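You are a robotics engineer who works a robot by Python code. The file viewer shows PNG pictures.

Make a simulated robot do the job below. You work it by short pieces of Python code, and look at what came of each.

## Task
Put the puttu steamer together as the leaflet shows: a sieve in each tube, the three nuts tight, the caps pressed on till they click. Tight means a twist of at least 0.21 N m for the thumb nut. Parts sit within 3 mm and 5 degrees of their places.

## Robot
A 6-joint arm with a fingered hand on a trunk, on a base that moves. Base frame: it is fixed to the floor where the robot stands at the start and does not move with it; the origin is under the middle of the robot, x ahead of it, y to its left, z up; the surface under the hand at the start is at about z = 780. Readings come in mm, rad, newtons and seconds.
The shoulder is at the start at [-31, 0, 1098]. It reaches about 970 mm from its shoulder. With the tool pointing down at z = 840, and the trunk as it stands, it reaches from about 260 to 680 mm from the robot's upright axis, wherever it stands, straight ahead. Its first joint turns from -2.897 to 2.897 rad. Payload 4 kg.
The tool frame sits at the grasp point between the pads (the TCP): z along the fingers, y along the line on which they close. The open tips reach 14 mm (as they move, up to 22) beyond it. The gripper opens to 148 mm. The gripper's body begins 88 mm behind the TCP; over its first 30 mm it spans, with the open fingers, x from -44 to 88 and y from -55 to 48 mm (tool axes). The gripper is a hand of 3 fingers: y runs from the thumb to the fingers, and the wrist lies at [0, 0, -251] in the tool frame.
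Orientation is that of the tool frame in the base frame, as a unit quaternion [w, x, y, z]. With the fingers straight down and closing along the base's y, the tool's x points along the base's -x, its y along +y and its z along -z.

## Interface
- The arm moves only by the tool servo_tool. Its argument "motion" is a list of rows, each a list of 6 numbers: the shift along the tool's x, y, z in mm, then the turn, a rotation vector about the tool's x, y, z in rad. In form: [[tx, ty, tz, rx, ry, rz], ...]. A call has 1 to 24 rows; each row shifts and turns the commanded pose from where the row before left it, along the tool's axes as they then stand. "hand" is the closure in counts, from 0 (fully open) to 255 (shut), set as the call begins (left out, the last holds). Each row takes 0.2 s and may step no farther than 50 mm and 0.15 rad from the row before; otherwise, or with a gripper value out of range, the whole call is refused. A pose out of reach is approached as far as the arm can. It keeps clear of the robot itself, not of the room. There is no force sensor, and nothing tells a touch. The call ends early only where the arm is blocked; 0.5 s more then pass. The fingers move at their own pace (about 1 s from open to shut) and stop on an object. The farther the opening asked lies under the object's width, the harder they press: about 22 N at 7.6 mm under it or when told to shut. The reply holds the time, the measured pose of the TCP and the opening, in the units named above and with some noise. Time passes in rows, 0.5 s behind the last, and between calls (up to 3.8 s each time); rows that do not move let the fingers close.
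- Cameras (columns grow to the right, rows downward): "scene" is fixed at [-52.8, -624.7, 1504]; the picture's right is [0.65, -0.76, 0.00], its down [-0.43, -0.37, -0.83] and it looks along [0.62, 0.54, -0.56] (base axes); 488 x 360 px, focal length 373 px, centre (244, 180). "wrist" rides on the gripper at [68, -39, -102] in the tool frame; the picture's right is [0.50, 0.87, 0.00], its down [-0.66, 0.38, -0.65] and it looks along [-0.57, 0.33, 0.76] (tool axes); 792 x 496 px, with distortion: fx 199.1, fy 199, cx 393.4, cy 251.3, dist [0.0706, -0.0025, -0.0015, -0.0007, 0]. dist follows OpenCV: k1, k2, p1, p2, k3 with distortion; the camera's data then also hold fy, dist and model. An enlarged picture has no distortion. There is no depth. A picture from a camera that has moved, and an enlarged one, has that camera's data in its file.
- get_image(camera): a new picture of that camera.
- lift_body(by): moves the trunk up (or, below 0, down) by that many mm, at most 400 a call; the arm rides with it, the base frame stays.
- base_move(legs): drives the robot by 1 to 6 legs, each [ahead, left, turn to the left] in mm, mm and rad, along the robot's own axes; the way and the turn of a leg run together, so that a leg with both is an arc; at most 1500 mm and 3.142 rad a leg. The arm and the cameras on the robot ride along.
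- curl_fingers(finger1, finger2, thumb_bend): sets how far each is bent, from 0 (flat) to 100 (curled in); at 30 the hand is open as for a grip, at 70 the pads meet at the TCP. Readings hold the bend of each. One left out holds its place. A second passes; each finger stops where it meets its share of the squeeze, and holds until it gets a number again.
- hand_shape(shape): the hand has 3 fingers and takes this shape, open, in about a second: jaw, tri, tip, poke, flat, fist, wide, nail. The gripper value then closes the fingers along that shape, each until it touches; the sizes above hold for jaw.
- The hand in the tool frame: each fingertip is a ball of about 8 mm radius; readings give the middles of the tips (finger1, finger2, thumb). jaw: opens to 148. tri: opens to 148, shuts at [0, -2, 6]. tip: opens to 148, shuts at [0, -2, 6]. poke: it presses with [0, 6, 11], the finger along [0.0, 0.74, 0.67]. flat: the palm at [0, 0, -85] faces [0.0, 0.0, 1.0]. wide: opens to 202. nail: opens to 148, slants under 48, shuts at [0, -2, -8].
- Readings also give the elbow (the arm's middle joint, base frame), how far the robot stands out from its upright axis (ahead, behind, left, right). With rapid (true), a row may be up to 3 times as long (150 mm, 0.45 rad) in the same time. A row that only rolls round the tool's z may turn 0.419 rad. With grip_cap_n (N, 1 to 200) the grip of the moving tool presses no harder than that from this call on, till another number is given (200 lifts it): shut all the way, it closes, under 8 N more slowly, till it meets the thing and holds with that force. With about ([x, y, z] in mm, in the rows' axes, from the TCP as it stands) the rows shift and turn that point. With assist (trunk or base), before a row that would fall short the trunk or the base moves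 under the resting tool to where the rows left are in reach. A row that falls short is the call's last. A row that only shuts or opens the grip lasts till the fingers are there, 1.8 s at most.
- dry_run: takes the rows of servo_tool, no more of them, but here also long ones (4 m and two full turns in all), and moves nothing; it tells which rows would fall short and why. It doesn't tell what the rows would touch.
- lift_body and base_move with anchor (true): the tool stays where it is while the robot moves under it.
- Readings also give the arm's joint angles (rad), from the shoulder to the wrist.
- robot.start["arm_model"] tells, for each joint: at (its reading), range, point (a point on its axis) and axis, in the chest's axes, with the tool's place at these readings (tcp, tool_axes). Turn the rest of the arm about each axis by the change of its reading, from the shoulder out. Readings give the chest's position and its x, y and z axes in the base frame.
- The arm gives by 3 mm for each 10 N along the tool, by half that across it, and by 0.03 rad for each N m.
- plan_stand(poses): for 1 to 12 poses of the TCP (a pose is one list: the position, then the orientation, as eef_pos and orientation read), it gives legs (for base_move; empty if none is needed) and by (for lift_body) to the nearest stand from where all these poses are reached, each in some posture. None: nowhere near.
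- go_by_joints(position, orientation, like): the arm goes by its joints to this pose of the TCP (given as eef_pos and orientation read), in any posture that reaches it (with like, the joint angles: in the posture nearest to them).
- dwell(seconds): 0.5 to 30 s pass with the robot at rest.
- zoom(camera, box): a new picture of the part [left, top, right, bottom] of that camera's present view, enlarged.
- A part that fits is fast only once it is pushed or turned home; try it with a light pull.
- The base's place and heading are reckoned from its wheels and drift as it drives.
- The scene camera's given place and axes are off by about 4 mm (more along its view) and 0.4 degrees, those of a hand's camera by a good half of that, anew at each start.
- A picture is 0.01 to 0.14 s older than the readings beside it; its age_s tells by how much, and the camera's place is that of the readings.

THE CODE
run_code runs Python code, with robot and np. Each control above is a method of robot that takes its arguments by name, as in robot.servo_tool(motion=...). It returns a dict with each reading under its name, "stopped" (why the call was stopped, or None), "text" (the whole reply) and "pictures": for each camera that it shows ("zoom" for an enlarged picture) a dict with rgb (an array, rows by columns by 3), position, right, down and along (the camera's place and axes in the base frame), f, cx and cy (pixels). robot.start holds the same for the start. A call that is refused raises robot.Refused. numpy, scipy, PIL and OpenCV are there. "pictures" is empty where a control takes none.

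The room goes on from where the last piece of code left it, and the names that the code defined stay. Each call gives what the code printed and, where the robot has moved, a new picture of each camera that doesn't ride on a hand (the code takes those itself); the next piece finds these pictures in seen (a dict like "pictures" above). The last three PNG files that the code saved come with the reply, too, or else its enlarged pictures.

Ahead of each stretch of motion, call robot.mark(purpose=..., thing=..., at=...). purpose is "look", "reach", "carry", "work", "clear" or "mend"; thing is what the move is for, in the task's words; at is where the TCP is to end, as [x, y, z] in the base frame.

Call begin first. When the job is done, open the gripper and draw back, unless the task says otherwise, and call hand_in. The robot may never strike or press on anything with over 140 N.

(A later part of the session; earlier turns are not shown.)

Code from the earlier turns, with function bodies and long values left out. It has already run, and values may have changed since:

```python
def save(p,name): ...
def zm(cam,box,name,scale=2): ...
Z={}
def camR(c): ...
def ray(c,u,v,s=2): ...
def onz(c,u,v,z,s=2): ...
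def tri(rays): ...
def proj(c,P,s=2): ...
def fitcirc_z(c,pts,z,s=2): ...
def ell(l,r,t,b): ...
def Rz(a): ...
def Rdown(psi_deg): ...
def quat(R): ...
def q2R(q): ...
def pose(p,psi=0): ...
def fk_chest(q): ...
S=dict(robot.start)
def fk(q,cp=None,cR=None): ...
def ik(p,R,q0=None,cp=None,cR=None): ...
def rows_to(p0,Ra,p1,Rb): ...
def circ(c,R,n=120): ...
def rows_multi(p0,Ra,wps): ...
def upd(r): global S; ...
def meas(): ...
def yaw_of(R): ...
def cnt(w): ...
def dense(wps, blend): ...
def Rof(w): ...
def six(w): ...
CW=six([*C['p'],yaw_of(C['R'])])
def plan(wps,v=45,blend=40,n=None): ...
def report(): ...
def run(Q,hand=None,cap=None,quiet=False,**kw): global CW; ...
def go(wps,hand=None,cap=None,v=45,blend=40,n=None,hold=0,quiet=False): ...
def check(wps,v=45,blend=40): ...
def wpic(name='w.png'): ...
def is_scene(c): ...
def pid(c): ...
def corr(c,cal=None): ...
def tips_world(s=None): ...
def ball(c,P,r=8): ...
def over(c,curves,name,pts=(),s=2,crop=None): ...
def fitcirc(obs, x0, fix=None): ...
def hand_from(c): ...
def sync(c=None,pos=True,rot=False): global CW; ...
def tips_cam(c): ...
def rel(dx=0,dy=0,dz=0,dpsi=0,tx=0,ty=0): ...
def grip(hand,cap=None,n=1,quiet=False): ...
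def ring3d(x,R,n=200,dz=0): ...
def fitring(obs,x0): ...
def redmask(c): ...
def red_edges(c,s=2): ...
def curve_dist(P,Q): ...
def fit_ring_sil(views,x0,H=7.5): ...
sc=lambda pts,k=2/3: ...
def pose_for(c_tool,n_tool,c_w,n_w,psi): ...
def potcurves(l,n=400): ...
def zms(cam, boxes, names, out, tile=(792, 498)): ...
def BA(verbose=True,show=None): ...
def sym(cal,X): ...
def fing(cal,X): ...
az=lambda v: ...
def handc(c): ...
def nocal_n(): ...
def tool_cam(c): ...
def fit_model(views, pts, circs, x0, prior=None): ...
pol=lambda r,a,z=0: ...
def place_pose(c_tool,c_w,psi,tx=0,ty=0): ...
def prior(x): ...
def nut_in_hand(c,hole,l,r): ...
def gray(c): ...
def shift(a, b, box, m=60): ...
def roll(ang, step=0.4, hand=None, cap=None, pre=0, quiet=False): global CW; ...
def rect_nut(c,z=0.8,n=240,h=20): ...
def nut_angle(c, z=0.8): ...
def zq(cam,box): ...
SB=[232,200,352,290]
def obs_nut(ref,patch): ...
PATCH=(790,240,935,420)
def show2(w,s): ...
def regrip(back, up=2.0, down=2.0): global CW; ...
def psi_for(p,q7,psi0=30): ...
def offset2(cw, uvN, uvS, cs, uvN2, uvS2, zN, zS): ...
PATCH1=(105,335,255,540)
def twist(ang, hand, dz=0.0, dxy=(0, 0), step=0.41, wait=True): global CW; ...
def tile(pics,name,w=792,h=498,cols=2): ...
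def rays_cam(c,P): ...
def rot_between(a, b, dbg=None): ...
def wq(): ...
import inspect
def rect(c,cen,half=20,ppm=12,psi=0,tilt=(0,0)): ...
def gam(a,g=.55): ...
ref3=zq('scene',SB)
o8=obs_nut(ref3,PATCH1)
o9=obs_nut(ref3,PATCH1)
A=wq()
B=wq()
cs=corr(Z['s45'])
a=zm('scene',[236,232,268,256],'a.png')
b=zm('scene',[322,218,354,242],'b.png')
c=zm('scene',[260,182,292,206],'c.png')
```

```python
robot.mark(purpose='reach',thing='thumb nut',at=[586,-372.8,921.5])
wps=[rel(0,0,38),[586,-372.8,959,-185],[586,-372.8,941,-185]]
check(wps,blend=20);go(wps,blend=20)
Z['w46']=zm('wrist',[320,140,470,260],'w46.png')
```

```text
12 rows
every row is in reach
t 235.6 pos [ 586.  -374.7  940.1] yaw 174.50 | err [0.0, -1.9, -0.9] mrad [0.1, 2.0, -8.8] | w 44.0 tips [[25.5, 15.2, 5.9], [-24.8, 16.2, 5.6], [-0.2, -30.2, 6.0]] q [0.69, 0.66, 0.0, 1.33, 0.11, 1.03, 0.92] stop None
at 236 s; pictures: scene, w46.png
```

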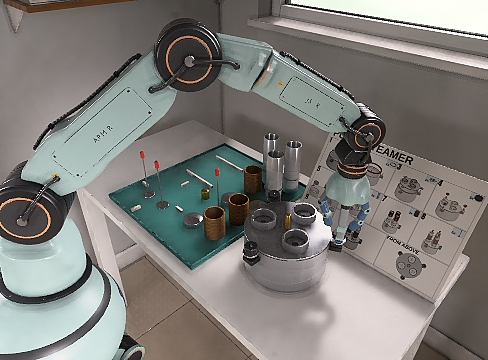

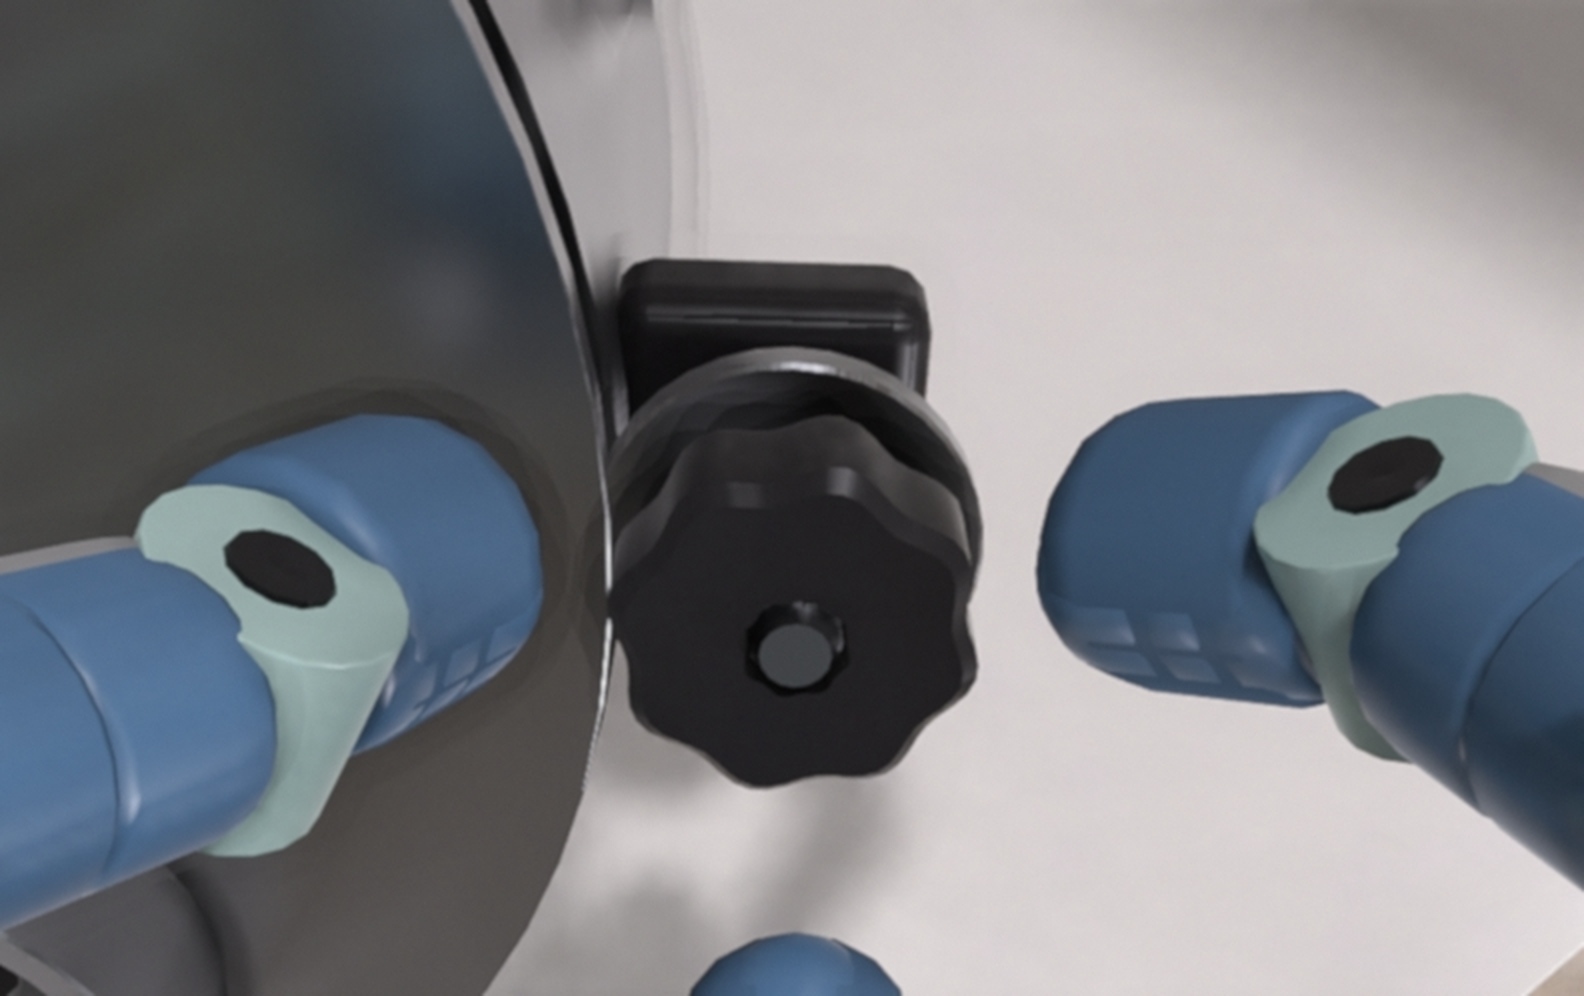

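```python
ph,Rh=handc(Z['w46']);N=onz(corr(Z['w46']),795,655,923.1);print(ph,N,N-ph)
ct=tool_cam(Z['w46'])
for zt in (16,17,18): print(zt,Rh@onz(ct,795,655,zt))
```

```text
[ 585.3 -373.2  940.1] [ 586.6 -373.3  923.1] [  1.3  -0.1 -17. ]
16 [  1.9   0.2 -16. ]
17 [  1.3  -0.  -17. ]
18 [  0.8  -0.3 -18. ]
at 236 s; pictures: none, as the robot has not moved
```

```python
go([rel(1.0,0,922.9-CW[2])],v=15,quiet=True)
robot.mark(purpose='work',thing='thumb nut',at=[587,-372.8,921])
ref2=zq('scene',SB)
p0=obs_nut(ref2,PATCH1)
twist(0.5,255,dz=-1.8,step=.13)
p1=obs_nut(ref2,PATCH1);print(S['fingertips'])
tile([p0[0],p1[0]],'o1.png')
```

```text
q7 0.93 lag mrad [ -8.8 -10.1] tips turn -0.9 nut [ 0.3 -0.6 14.6 14.8] pot (array([0., 0.], dtype=float32), 1.0) dz 0.9
q7 1.41 lag mrad [9.  7.1] tips turn -14.2 nut [  1.2  -1.6  14.7 -12.9] pot (array([0.2, 0.1], dtype=float32), 0.98) dz 0.8
[[21.6, 4.7, 5.4], [-10.8, 15.2, 3.7], [-0.1, -19.2, 5.6]]
at 239 s; pictures: scene, o1.png
```

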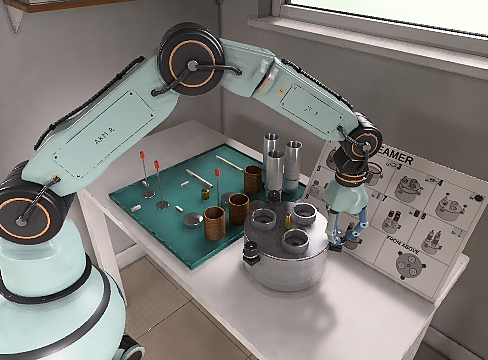

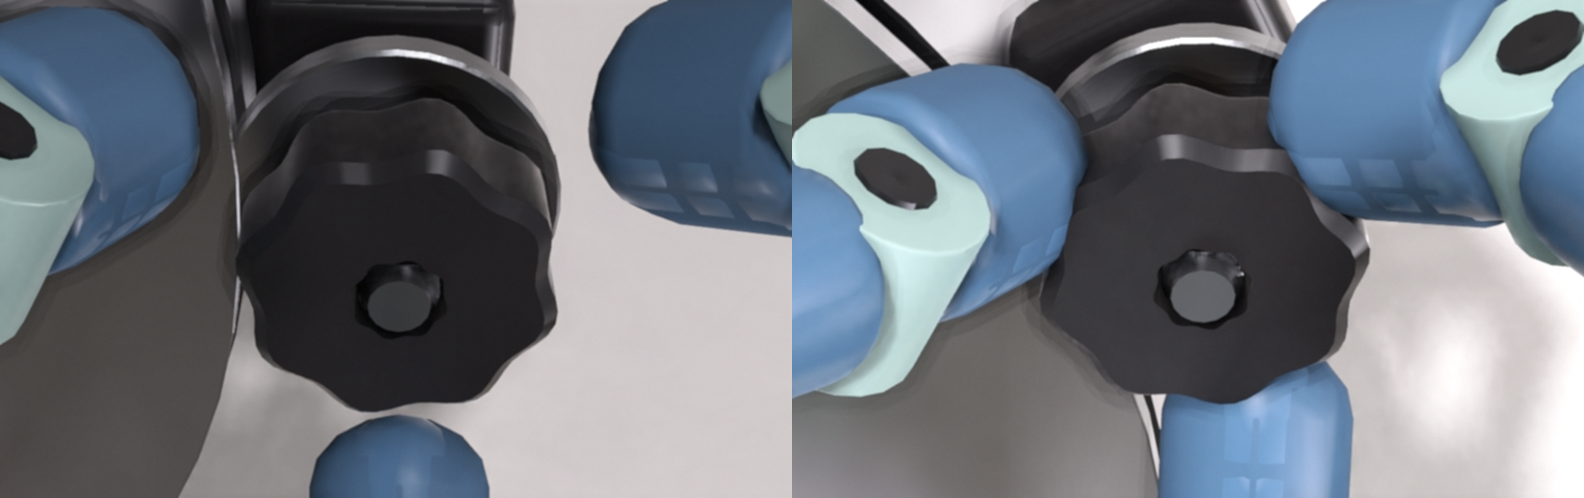

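```python
A=wq(); grip(cnt(44),quiet=True); B=wq(); print(rot_between(A,B))
Z['s47']=zq('scene',[236,232,268,256]);print(shift(Z['s45a'],Z['s47'],(240,260,690,660)))
robot.mark(purpose='reach',thing='thumb nut',at=[420.3,-246.8,921.5])
print(CW)
wps=[rel(0,0,42),[420.3,-246.8,963,-185],[420.3,-246.8,941,-185]]
check(wps,blend=20);go(wps,blend=20)
Z['w48']=zm('wrist',[320,140,470,260],'w48.png')
```

```text
(array([ -1.5,  -2.1, -15.2,   1.8,  -2. ,  -0.3]), 294, np.float64(0.9417144551946404))
(array([0.3, 0. ], dtype=float32), 1.0)
[ 587.  -372.8  921.1 -213.6    0.     0. ]
8 rows
every row is in reach
t 242.1 pos [ 419.7 -248.   941.6] yaw 174.61 | err [-0.6, -1.2, 0.6] mrad [2.0, -0.1, -6.8] | w 45.1 tips [[25.9, 14.9, 6.3], [-25.9, 14.9, 6.0], [-0.1, -29.9, 5.3]] q [0.7, 0.2, 0.0, 2.16, 0.17, 0.67, 0.83] stop None
at 242 s; pictures: scene, w48.png
```

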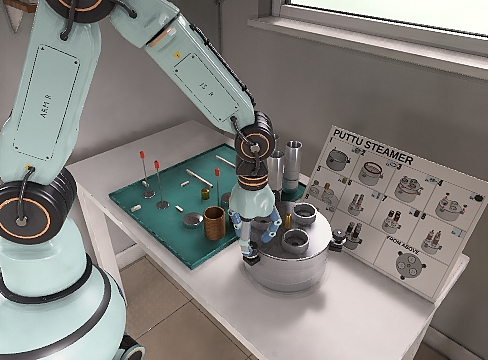

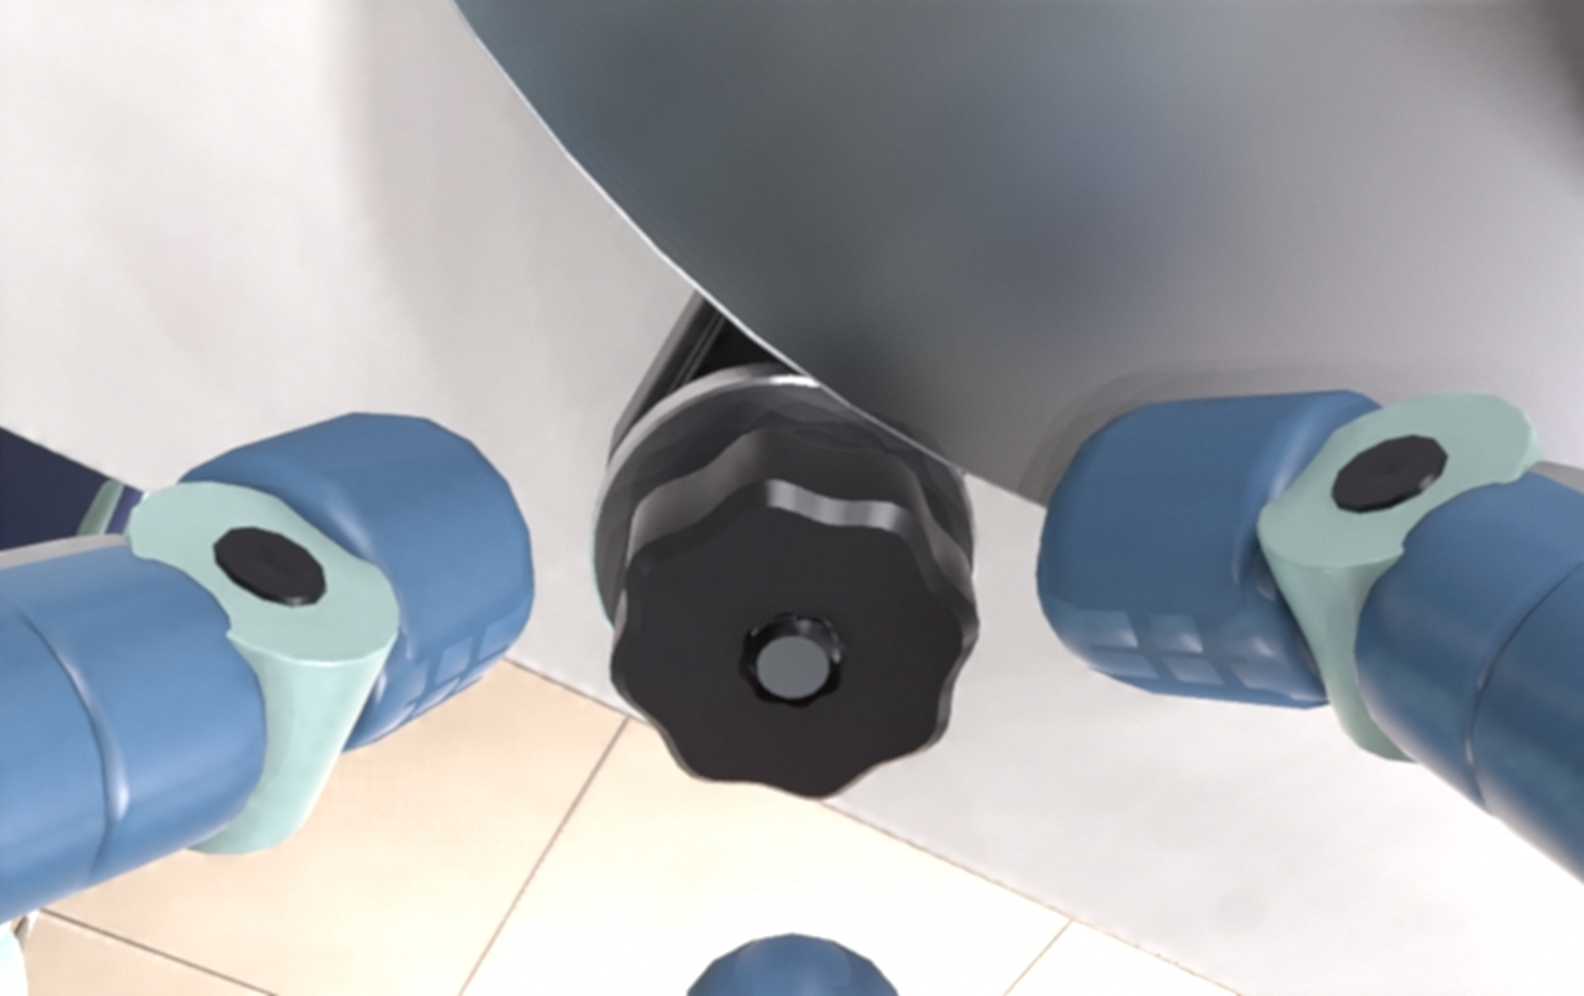

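```python
ph,Rh=handc(Z['w48']);ct=tool_cam(Z['w48']);zt=0.5*(ph[2]+meas()[0][2])-923.1
d=Rh@onz(ct,792,666,zt);print(ph,d)
go([rel(d[0],d[1],922.0-(923.1+zt))],v=15,quiet=True)
robot.mark(purpose='work',thing='thumb nut',at=[420,-247,921])
ref1=zq('scene',SB)
p0=obs_nut(ref1,PATCH)
twist(0.7,255,dz=-1.8,step=.14)
p1=obs_nut(ref1,PATCH);print(S['fingertips'])
tile([p0[0],p1[0]],'o1.png')
```

```text
[ 419.7 -246.4  941.8] [ -0.6  -0.6 -18.6]
q7 0.82 lag mrad [-8.8 -7.4] tips turn -0.1 nut [ 0.4  0.9 14.  -9.9] pot (array([-0., -0.], dtype=float32), 1.0) dz 0.2
q7 1.51 lag mrad [1.4 3.1] tips turn -8.7 nut [ 0.6  0.2 15.1 11.5] pot (array([-0. ,  0.1], dtype=float32), 0.99) dz -0.2
[[20.1, 5.4, 3.9], [-14.1, 13.0, 4.8], [0.5, -18.9, 5.0]]
at 245 s; pictures: scene, o1.png
```

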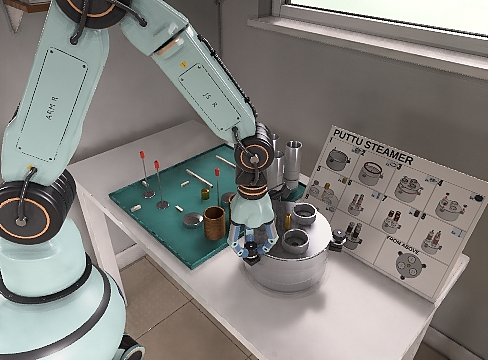

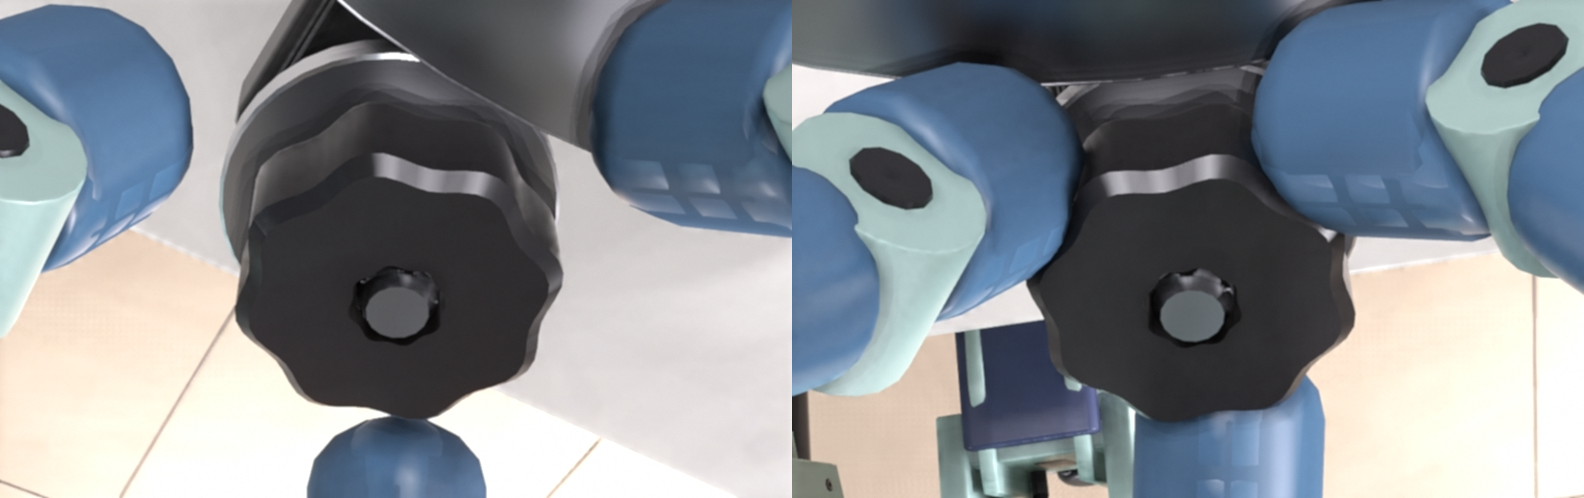

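```python
roll(0.22,step=.11,quiet=True)
p2=obs_nut(ref1,PATCH);print(S['fingertips'])
tile([p1[0],p2[0]],'o1.png')
```

```text
q7 1.73 lag mrad [1.2 2.8] tips turn -6.5 nut [ 0.5  1.4 14.4 13.6] pot (array([-0. ,  0.1], dtype=float32), 0.99) dz 1.3
[[19.0, 6.8, 4.3], [-15.5, 13.4, 5.4], [0.5, -18.9, 5.0]]
at 246 s; pictures: scene, o1.png
```

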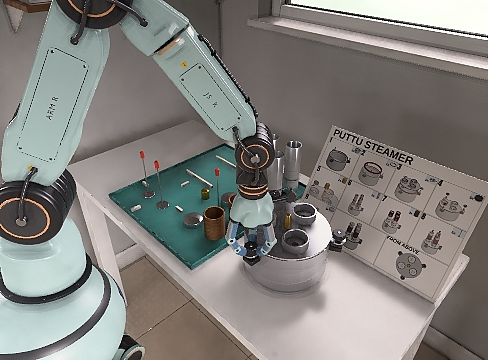

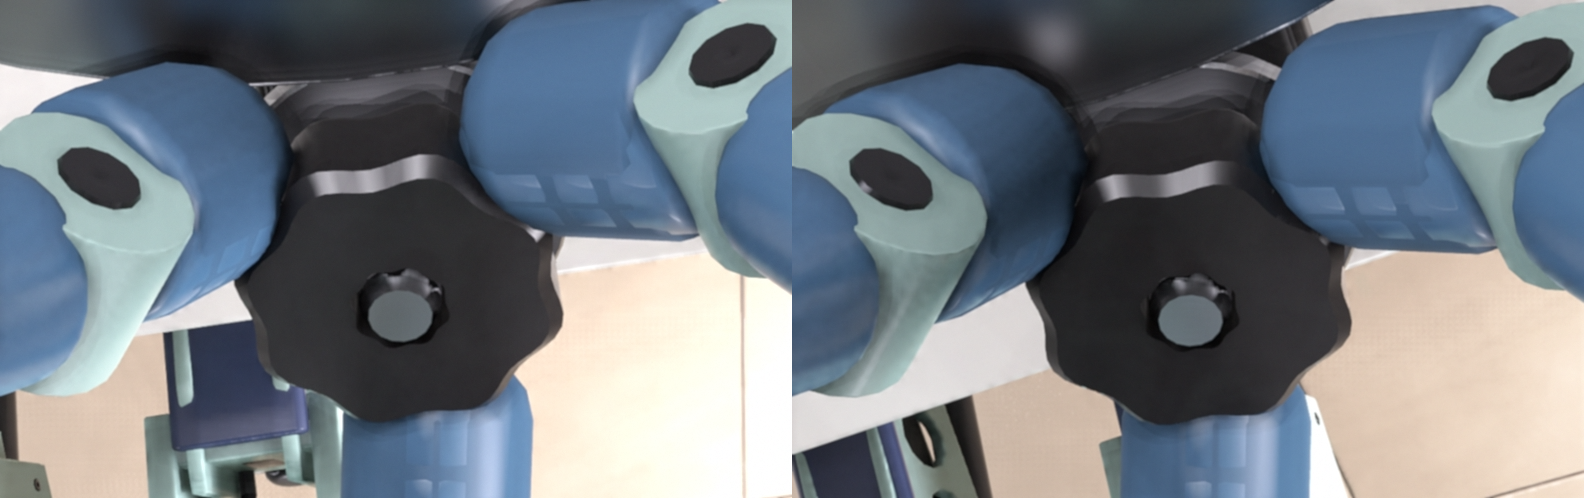

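```python
roll(0.45,step=.12,quiet=True)
p3=obs_nut(ref1,PATCH);print(S['fingertips'])
tile([p2[0],p3[0]],'o1.png')
```

```text
q7 2.18 lag mrad [11.  12.6] tips turn -4.8 nut [-0.9  2.4 14.6 11.9] pot (array([-0.8,  7.8], dtype=float32), 0.9) dz 1.4
[[18.1, 6.6, 4.3], [-17.6, 12.6, 5.3], [0.4, -18.8, 3.7]]
at 248 s; pictures: scene, o1.png
```

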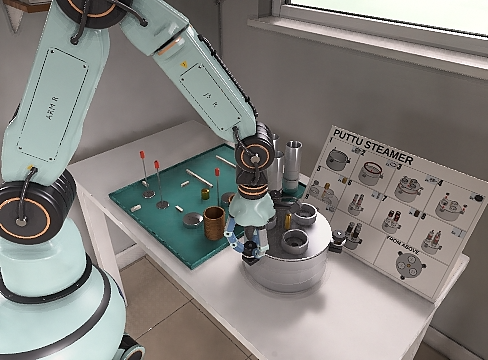

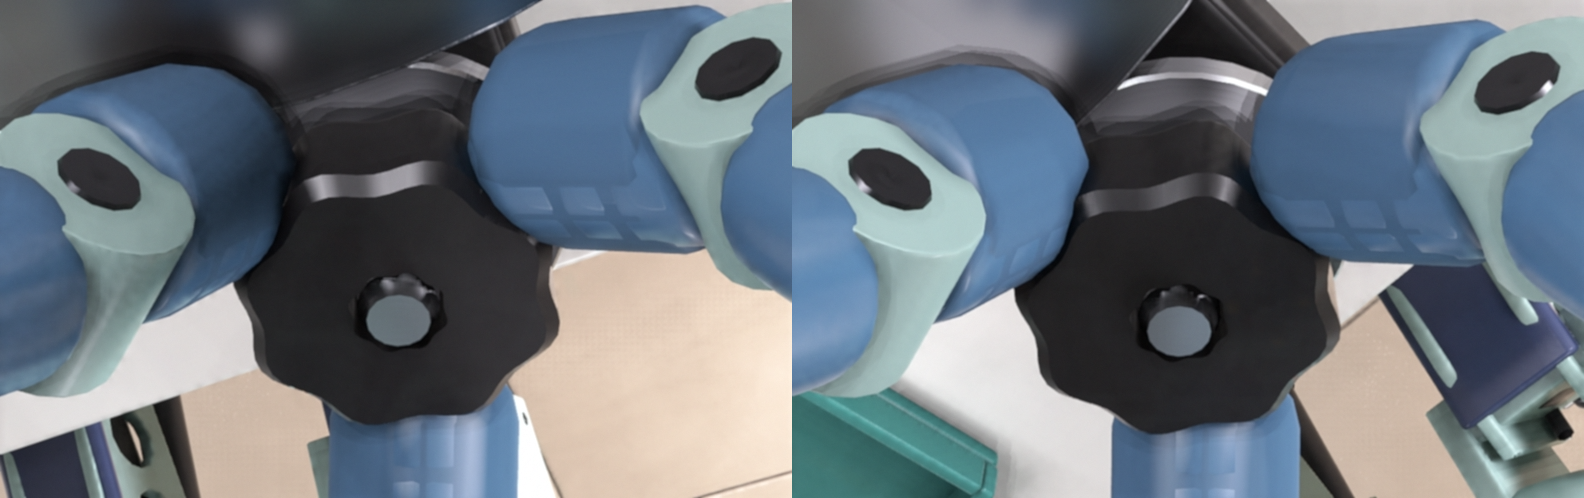

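```python
A=wq(); grip(cnt(44)); B=wq(); print(rot_between(A,B))
p4=obs_nut(ref1,PATCH)
Z['s49']=zm('scene',[186,176,226,206],'s49.png')
Z['lf5']=zm('scene',[303,176,343,206],'lf5.png')
print(CW)
```

```text
t 248.5 pos [ 420.  -248.4  920.7] yaw 96.32 | err [0.25, -0.98, 1.21] mrad [5.6, 0.3, -3.2] | w 44.0 tips [[26.8, 12.9, 4.9], [-26.6, 14.5, 6.4], [-0.3, -30.0, 6.2]] q [0.7, 0.25, 0.0, 2.17, 0.18, 0.62, 2.19] stop None
(array([ -0.7,  -1.9, -16.7,  -3.5,  -2.7,   0.1]), 221, np.float64(0.9121440035061434))
q7 2.19 lag mrad [-3.2 -4. ] tips turn -1.2 nut [-1.2  2.8 14.8 10.1] pot (array([-0.7,  7.8], dtype=float32), 0.9) dz 1.2
[ 419.7 -247.4  919.5 -263.5    0.     0. ]
at 249 s; pictures: scene, s49.png, lf5.png
```

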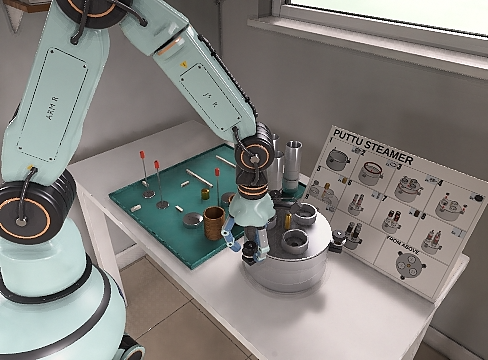

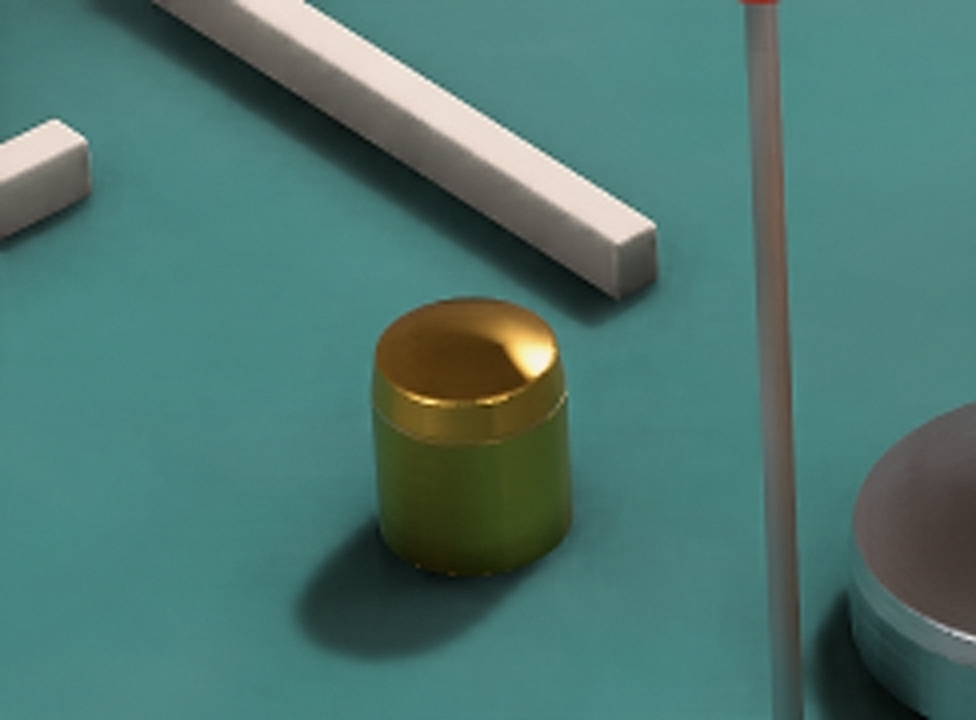

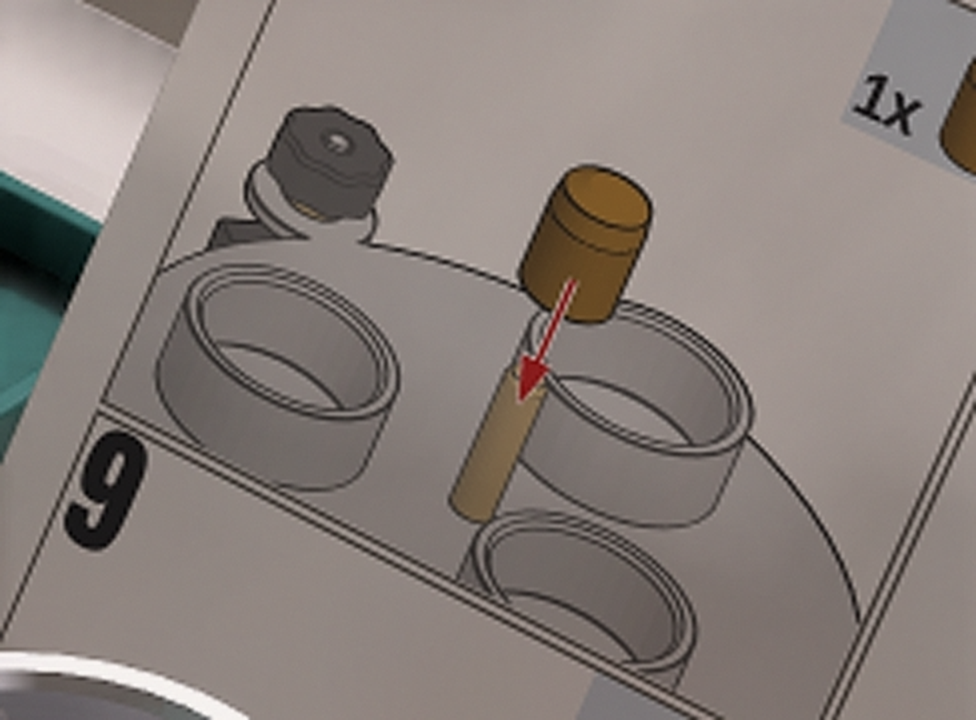

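```python
top=[(376,352),(559,350),(470,297),(465,403),(400,315),(535,315),(400,390),(535,388)]
print(fitcirc([(Z['s49'],[(470,576),(410,560),(535,562),(382,530),(570,530)])],[600,91,786,12],fix={2:786}))
print(fitcirc([(Z['s49'],top)],[600,91,814,12],fix={2:814}))
w39top=[(1068,608)]
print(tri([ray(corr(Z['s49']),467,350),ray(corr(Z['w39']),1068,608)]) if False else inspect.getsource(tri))
```

```text
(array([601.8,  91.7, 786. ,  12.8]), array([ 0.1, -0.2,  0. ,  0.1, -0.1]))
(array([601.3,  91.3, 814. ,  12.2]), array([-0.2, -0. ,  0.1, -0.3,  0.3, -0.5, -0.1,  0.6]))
at 249 s; pictures: none, as the robot has not moved
```

```python
robot.mark(purpose='reach',thing='brass weight',at=[602,92,810])
wps=[rel(0,0,68),[602,93,988,-228],[602,93,840,-225]]
check(wps,blend=35);go(wps,blend=35,hand=cnt(42))
Z['w50']=zm('wrist',[320,130,470,250],'w50.png')
Z['w50f']=wq()
```

```text
15 rows
every row is in reach
t 251.9 pos [602.8  90.9 842.2] yaw 134.46 | err [0.8, -2.1, 2.2] mrad [2.3, 5.5, -9.4] | w 41.7 tips [[24.6, 14.6, 6.1], [-23.8, 13.6, 5.8], [0.6, -29.2, 6.3]] q [-0.18, 0.56, 0.0, 1.82, -0.05, 0.61, 2.58] stop None
at 252 s; pictures: scene, w50.png
```

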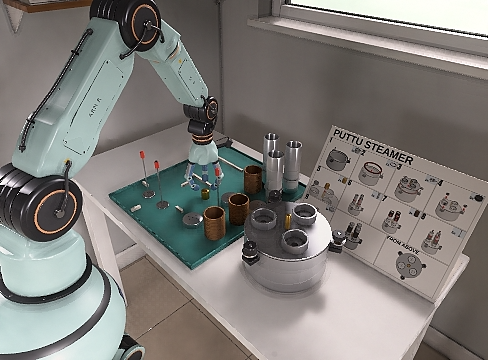

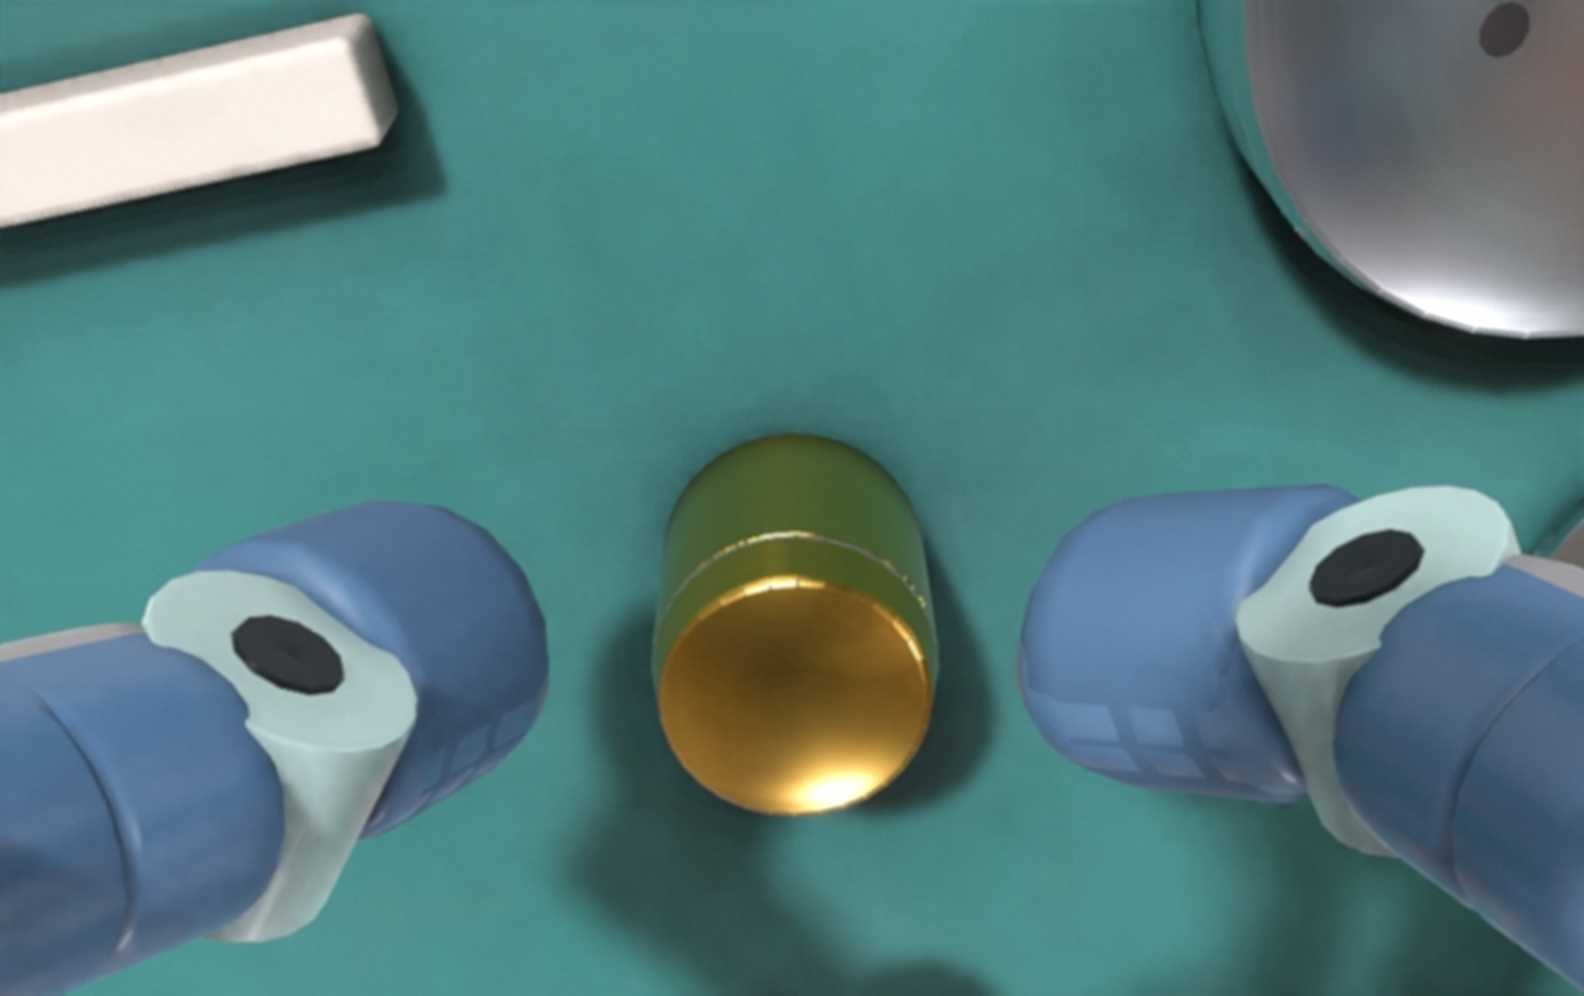

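```python
ph,Rh=handc(Z['w50']);print(ph)
wt=[(660,695),(932,695),(796,578),(796,814),(700,612),(892,612),(700,779),(892,779)]
wb=[(793,433),(720,458),(868,458),(680,500),(908,500)]
print(fitcirc([(Z['w50'],wb)],[600,91,786,12.8],fix={2:786,3:12.7}))
print(fitcirc([(Z['w50'],wt),(Z['s49'],top)],[600,91,814,12]))
print(fitcirc([(Z['w50'],wt)],[600,91,814,12],fix={2:814}))
```

```text
[604.6  91.4 841.5]
(array([602.5,  91.2, 786. ,  12.7]), array([ 0.2, -0.1, -0.1,  0. ,  0. ]))
(array([602.1,  91.6, 813.3,  12.1]), array([-0.4,  0.3,  0.2, -0.5, -0. ,  0.3, -0.7, -0.1,  0.4, -0.4,  0.4, -0.3,  0.9, -0.6,  0.3,  0.3]))
(array([602.7,  91.1, 814. ,  11.9]), array([ 0. ,  0. , -0.1, -0. ,  0.1, -0. , -0.1,  0. ]))
at 252 s; pictures: none, as the robot has not moved
```

```python
go([rel(-2,-0.1,-10),rel(-2,-0.1,-31.5)],v=20,blend=8,quiet=True); grip(255)
Z['w51']=zm('wrist',[320,150,470,270],'w51.png')
Z['s51']=zm('scene',[238,190,356,280],'s51.png')
```

```text
t 254.1 pos [600.6  91.2 811. ] yaw 134.46 | err [0.6, -1.7, 2.5] mrad [-0.3, 4.5, -9.4] | w 20.8 tips [[15.3, 9.0, 5.0], [-14.3, 8.5, 5.0], [-0.2, -16.2, 4.9]] q [-0.18, 0.63, 0.0, 1.82, -0.05, 0.55, 2.59] stop None
at 254 s; pictures: scene, w51.png, s51.png
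```

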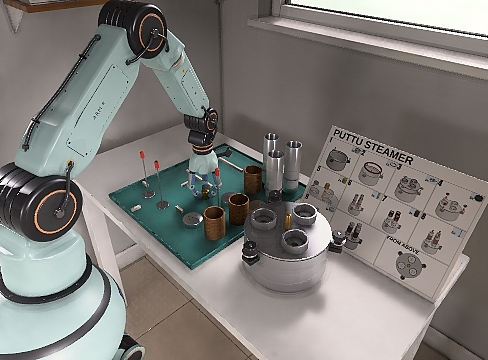

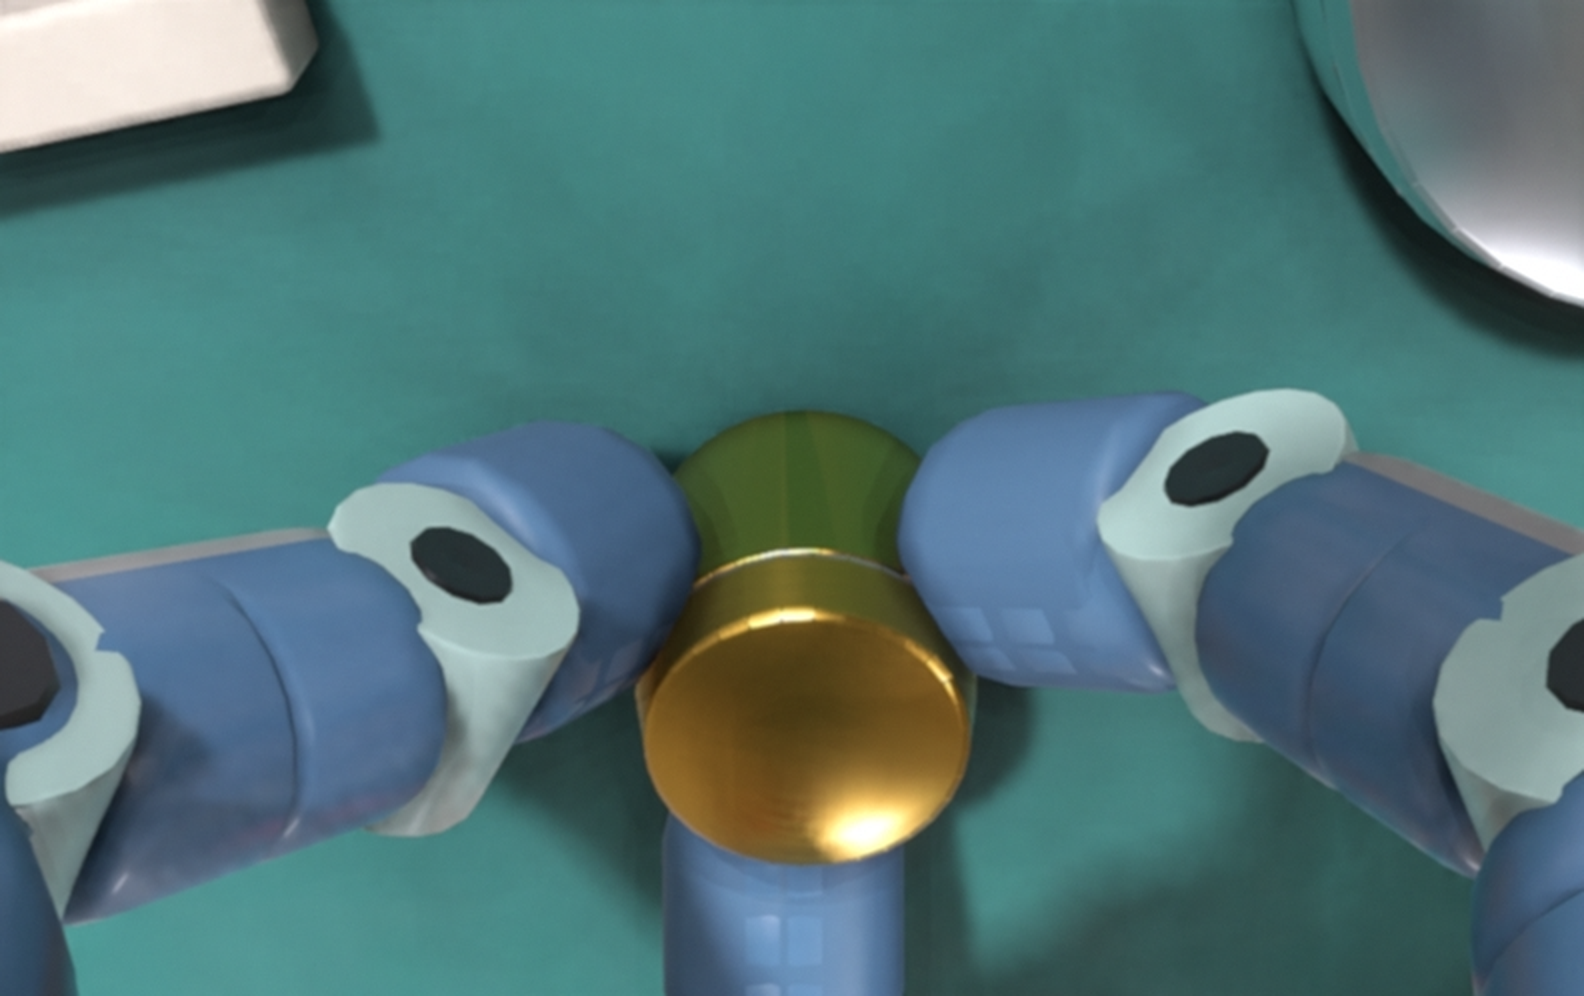

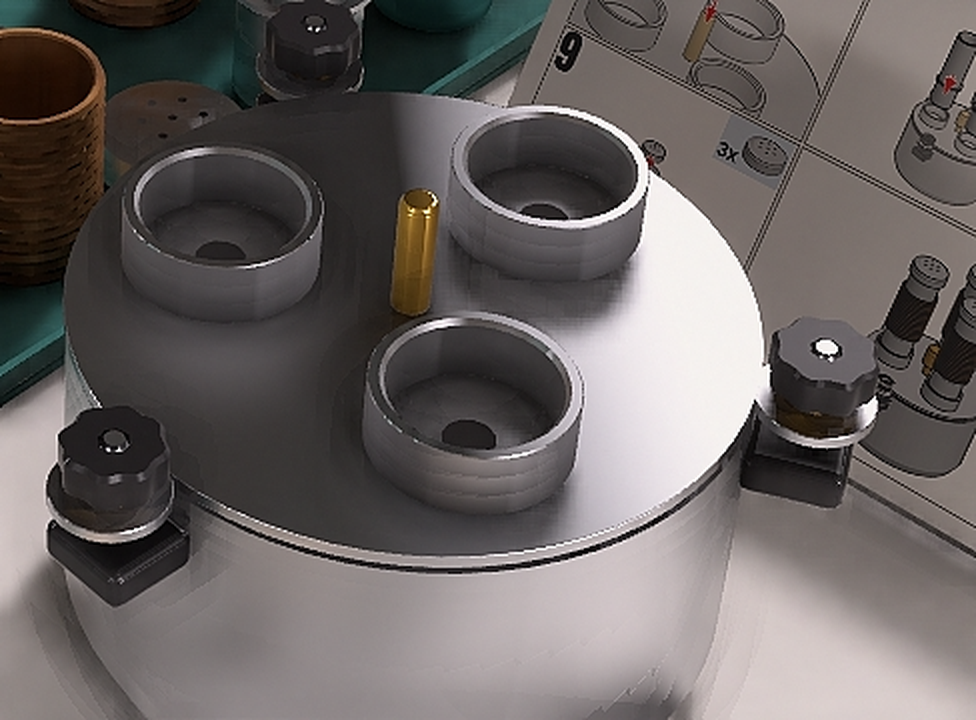

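```python
cs=corr(Z['s51']);PP=onz(cs,420,199,945);print(PP)
for n,uv in (('S1',(115,439)),('S2',(826,348)),('S3',(315,22))): print(n,onz(cs,*uv,923.1))
robot.mark(purpose='carry',thing='brass weight',at=[539,-263,950])
wps=[[CW[0],CW[1],1000,-225],[PP[0],PP[1]+1,1003,-269],[PP[0],PP[1]+1,988,-269]]
check(wps,blend=35);go(wps,blend=35)
Z['w52']=zm('wrist',[320,130,470,250],'w52.png')
Z['s52']=zm('scene',[268,190,312,224],'s52.png')
```

```text
[ 538.4 -262.7  945. ]
S1 [ 419.6 -245.5  923.1]
S2 [ 583.5 -375.4  923.1]
S3 [ 614.5 -168.8  923.1]
14 rows
every row is in reach
t 257.4 pos [ 537.7 -263.   989.2] yaw 90.65 | err [-0.74, -1.29, 1.2] mrad [4.3, -4.2, -6.1] | w 20.9 tips [[15.3, 9.0, 5.0], [-13.3, 9.5, 6.1], [-0.2, -16.2, 4.9]] q [0.58, 0.34, 0.0, 1.74, 0.11, 0.93, 2.48] stop None
at 257 s; pictures: scene, w52.png, s52.png
```

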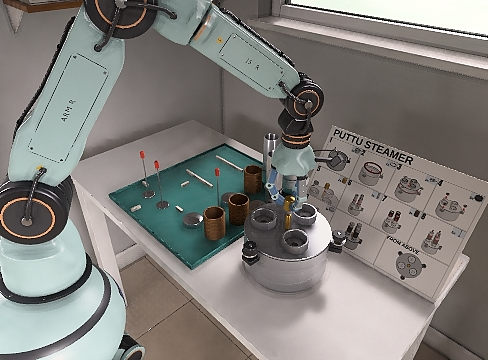

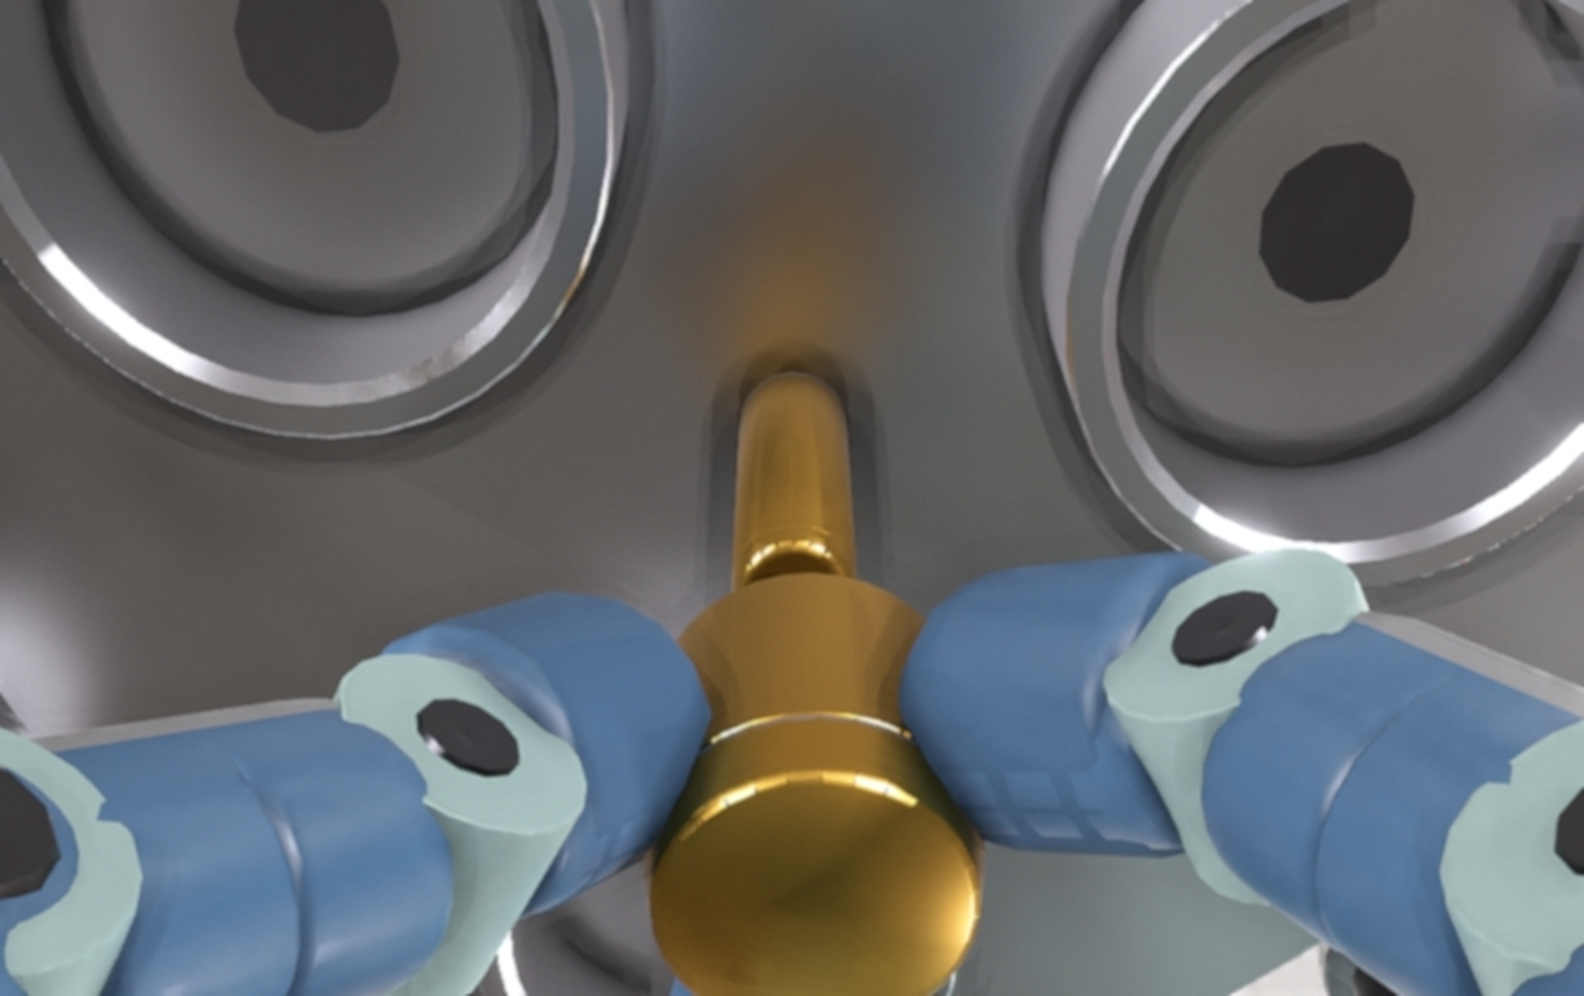

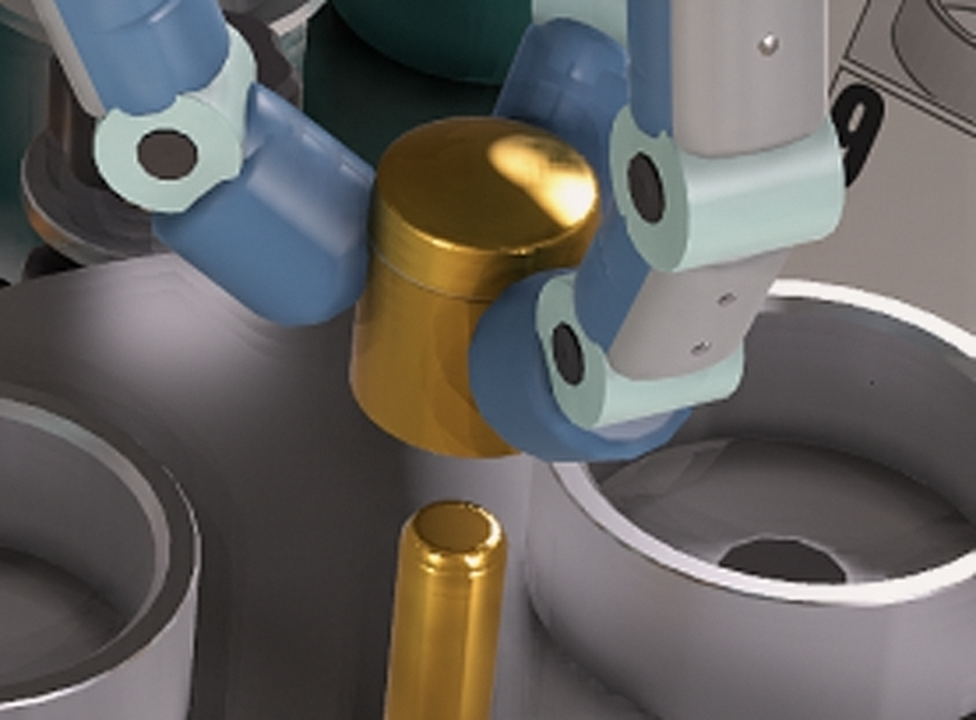

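```python
ph,Rh=handc(Z['w52']);print(ph)
wt=[(655,900),(978,900),(815,778),(700,818),(925,812),(690,988),(940,990)]
st=[(378,188),(598,190),(488,117),(490,251),(410,138),(570,143),(410,232),(570,236)]
wb=[(808,573),(700,613),(915,607),(750,583),(865,581)];sb=[(352,388),(400,438),(470,457),(370,415),(515,455)]
T=fitcirc([(Z['w52'],wt),(Z['s52'],st)],[538,-262,992,12]);print('top',T)
B=fitcirc([(Z['w52'],wb),(Z['s52'],sb)],[538,-262,964,12.7],fix={3:12.7});print('bot',B)
for k,pts,z,R in (('w52',wt,T[0][2],T[0][3]),('s52',st,T[0][2],T[0][3]),('w52',wb,T[0][2]-27.5,12.7),('s52',sb,T[0][2]-27.5,12.7)):
    print(k,fitcirc([(Z[k],pts)],[538,-262,z,R],fix={2:z,3:R})[0])
print('pipe scene',onz(corr(Z['s52']),456,527,945))
print('pipe wrist',fitcirc([(Z['w52'],[(794,553),(760,566),(828,564)])],[538,-262,945,4.3],fix={2:945,3:4.3})[0],fitcirc([(Z['w52'],[(794,372),(755,390),(832,388),(741,418),(846,418)])],[538,-262,905.7,5.9],fix={2:905.7,3:5.9}))
print('sockets',onz(corr(Z['w52']),1336,222,906),onz(corr(Z['w52']),317,47,906))
```

```text
[ 538.4 -261.7  988.6]
top (array([ 536.9, -263.2,  993.8,   11.8]), array([-0.1, -0.3, -0.4, -0.2, -0.6,  0.1,  0. , -0.1,  0.2,  0.4,  0.1, -0.8,  0.6,  0.7,  0.4]))
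bot (array([ 537.2, -263.2,  966.1,   12.7]), array([-0.1,  0.1,  0. , -0. , -0.1,  0.1, -0.1,  0. , -0.2,  0.2]))
w52 [ 536.8 -262.8  993.8   11.8]
s52 [ 536.9 -263.5  993.8   11.8]
w52 [ 537.2 -263.2  966.3   12.7]
s52 [ 537.1 -263.4  966.3   12.7]
pipe scene [ 538.4 -262.7  945. ]
pipe wrist [ 538.1 -262.4  945.     4.3] (array([ 538.3, -262.8,  905.7,    5.9]), array([ 0. , -0.1,  0. ,  0. , -0. ]))
sockets [ 501.3 -309.6  906. ] [ 597.3 -271.3  906. ]
at 257 s; pictures: none, as the robot has not moved
```

```python
go([rel(1.1,0.7,-8),rel(1.1,0.7,-27)],v=10,blend=4)
Z['w53']=zq('wrist',[320,130,470,250]);Z['s53']=zm('scene',[268,190,312,224],'s53.png')
print(shift(Z['w52'],Z['w53'],(640,690,990,990)),handc(Z['w53'])[0])
```

```text
t 258.7 pos [ 538.6 -263.   962. ] yaw 90.81 | err [-0.94, -1.99, 1.0] mrad [1.5, -4.2, -3.3] | w 20.9 tips [[15.3, 9.0, 5.0], [-13.3, 9.5, 6.1], [-0.2, -16.2, 4.9]] q [0.58, 0.38, 0.0, 1.77, 0.12, 0.87, 2.48] stop None
(array([ 0.2, -0.1], dtype=float32), 0.98) [ 540.4 -262.4  960.1]
at 259 s; pictures: scene, s53.png
```

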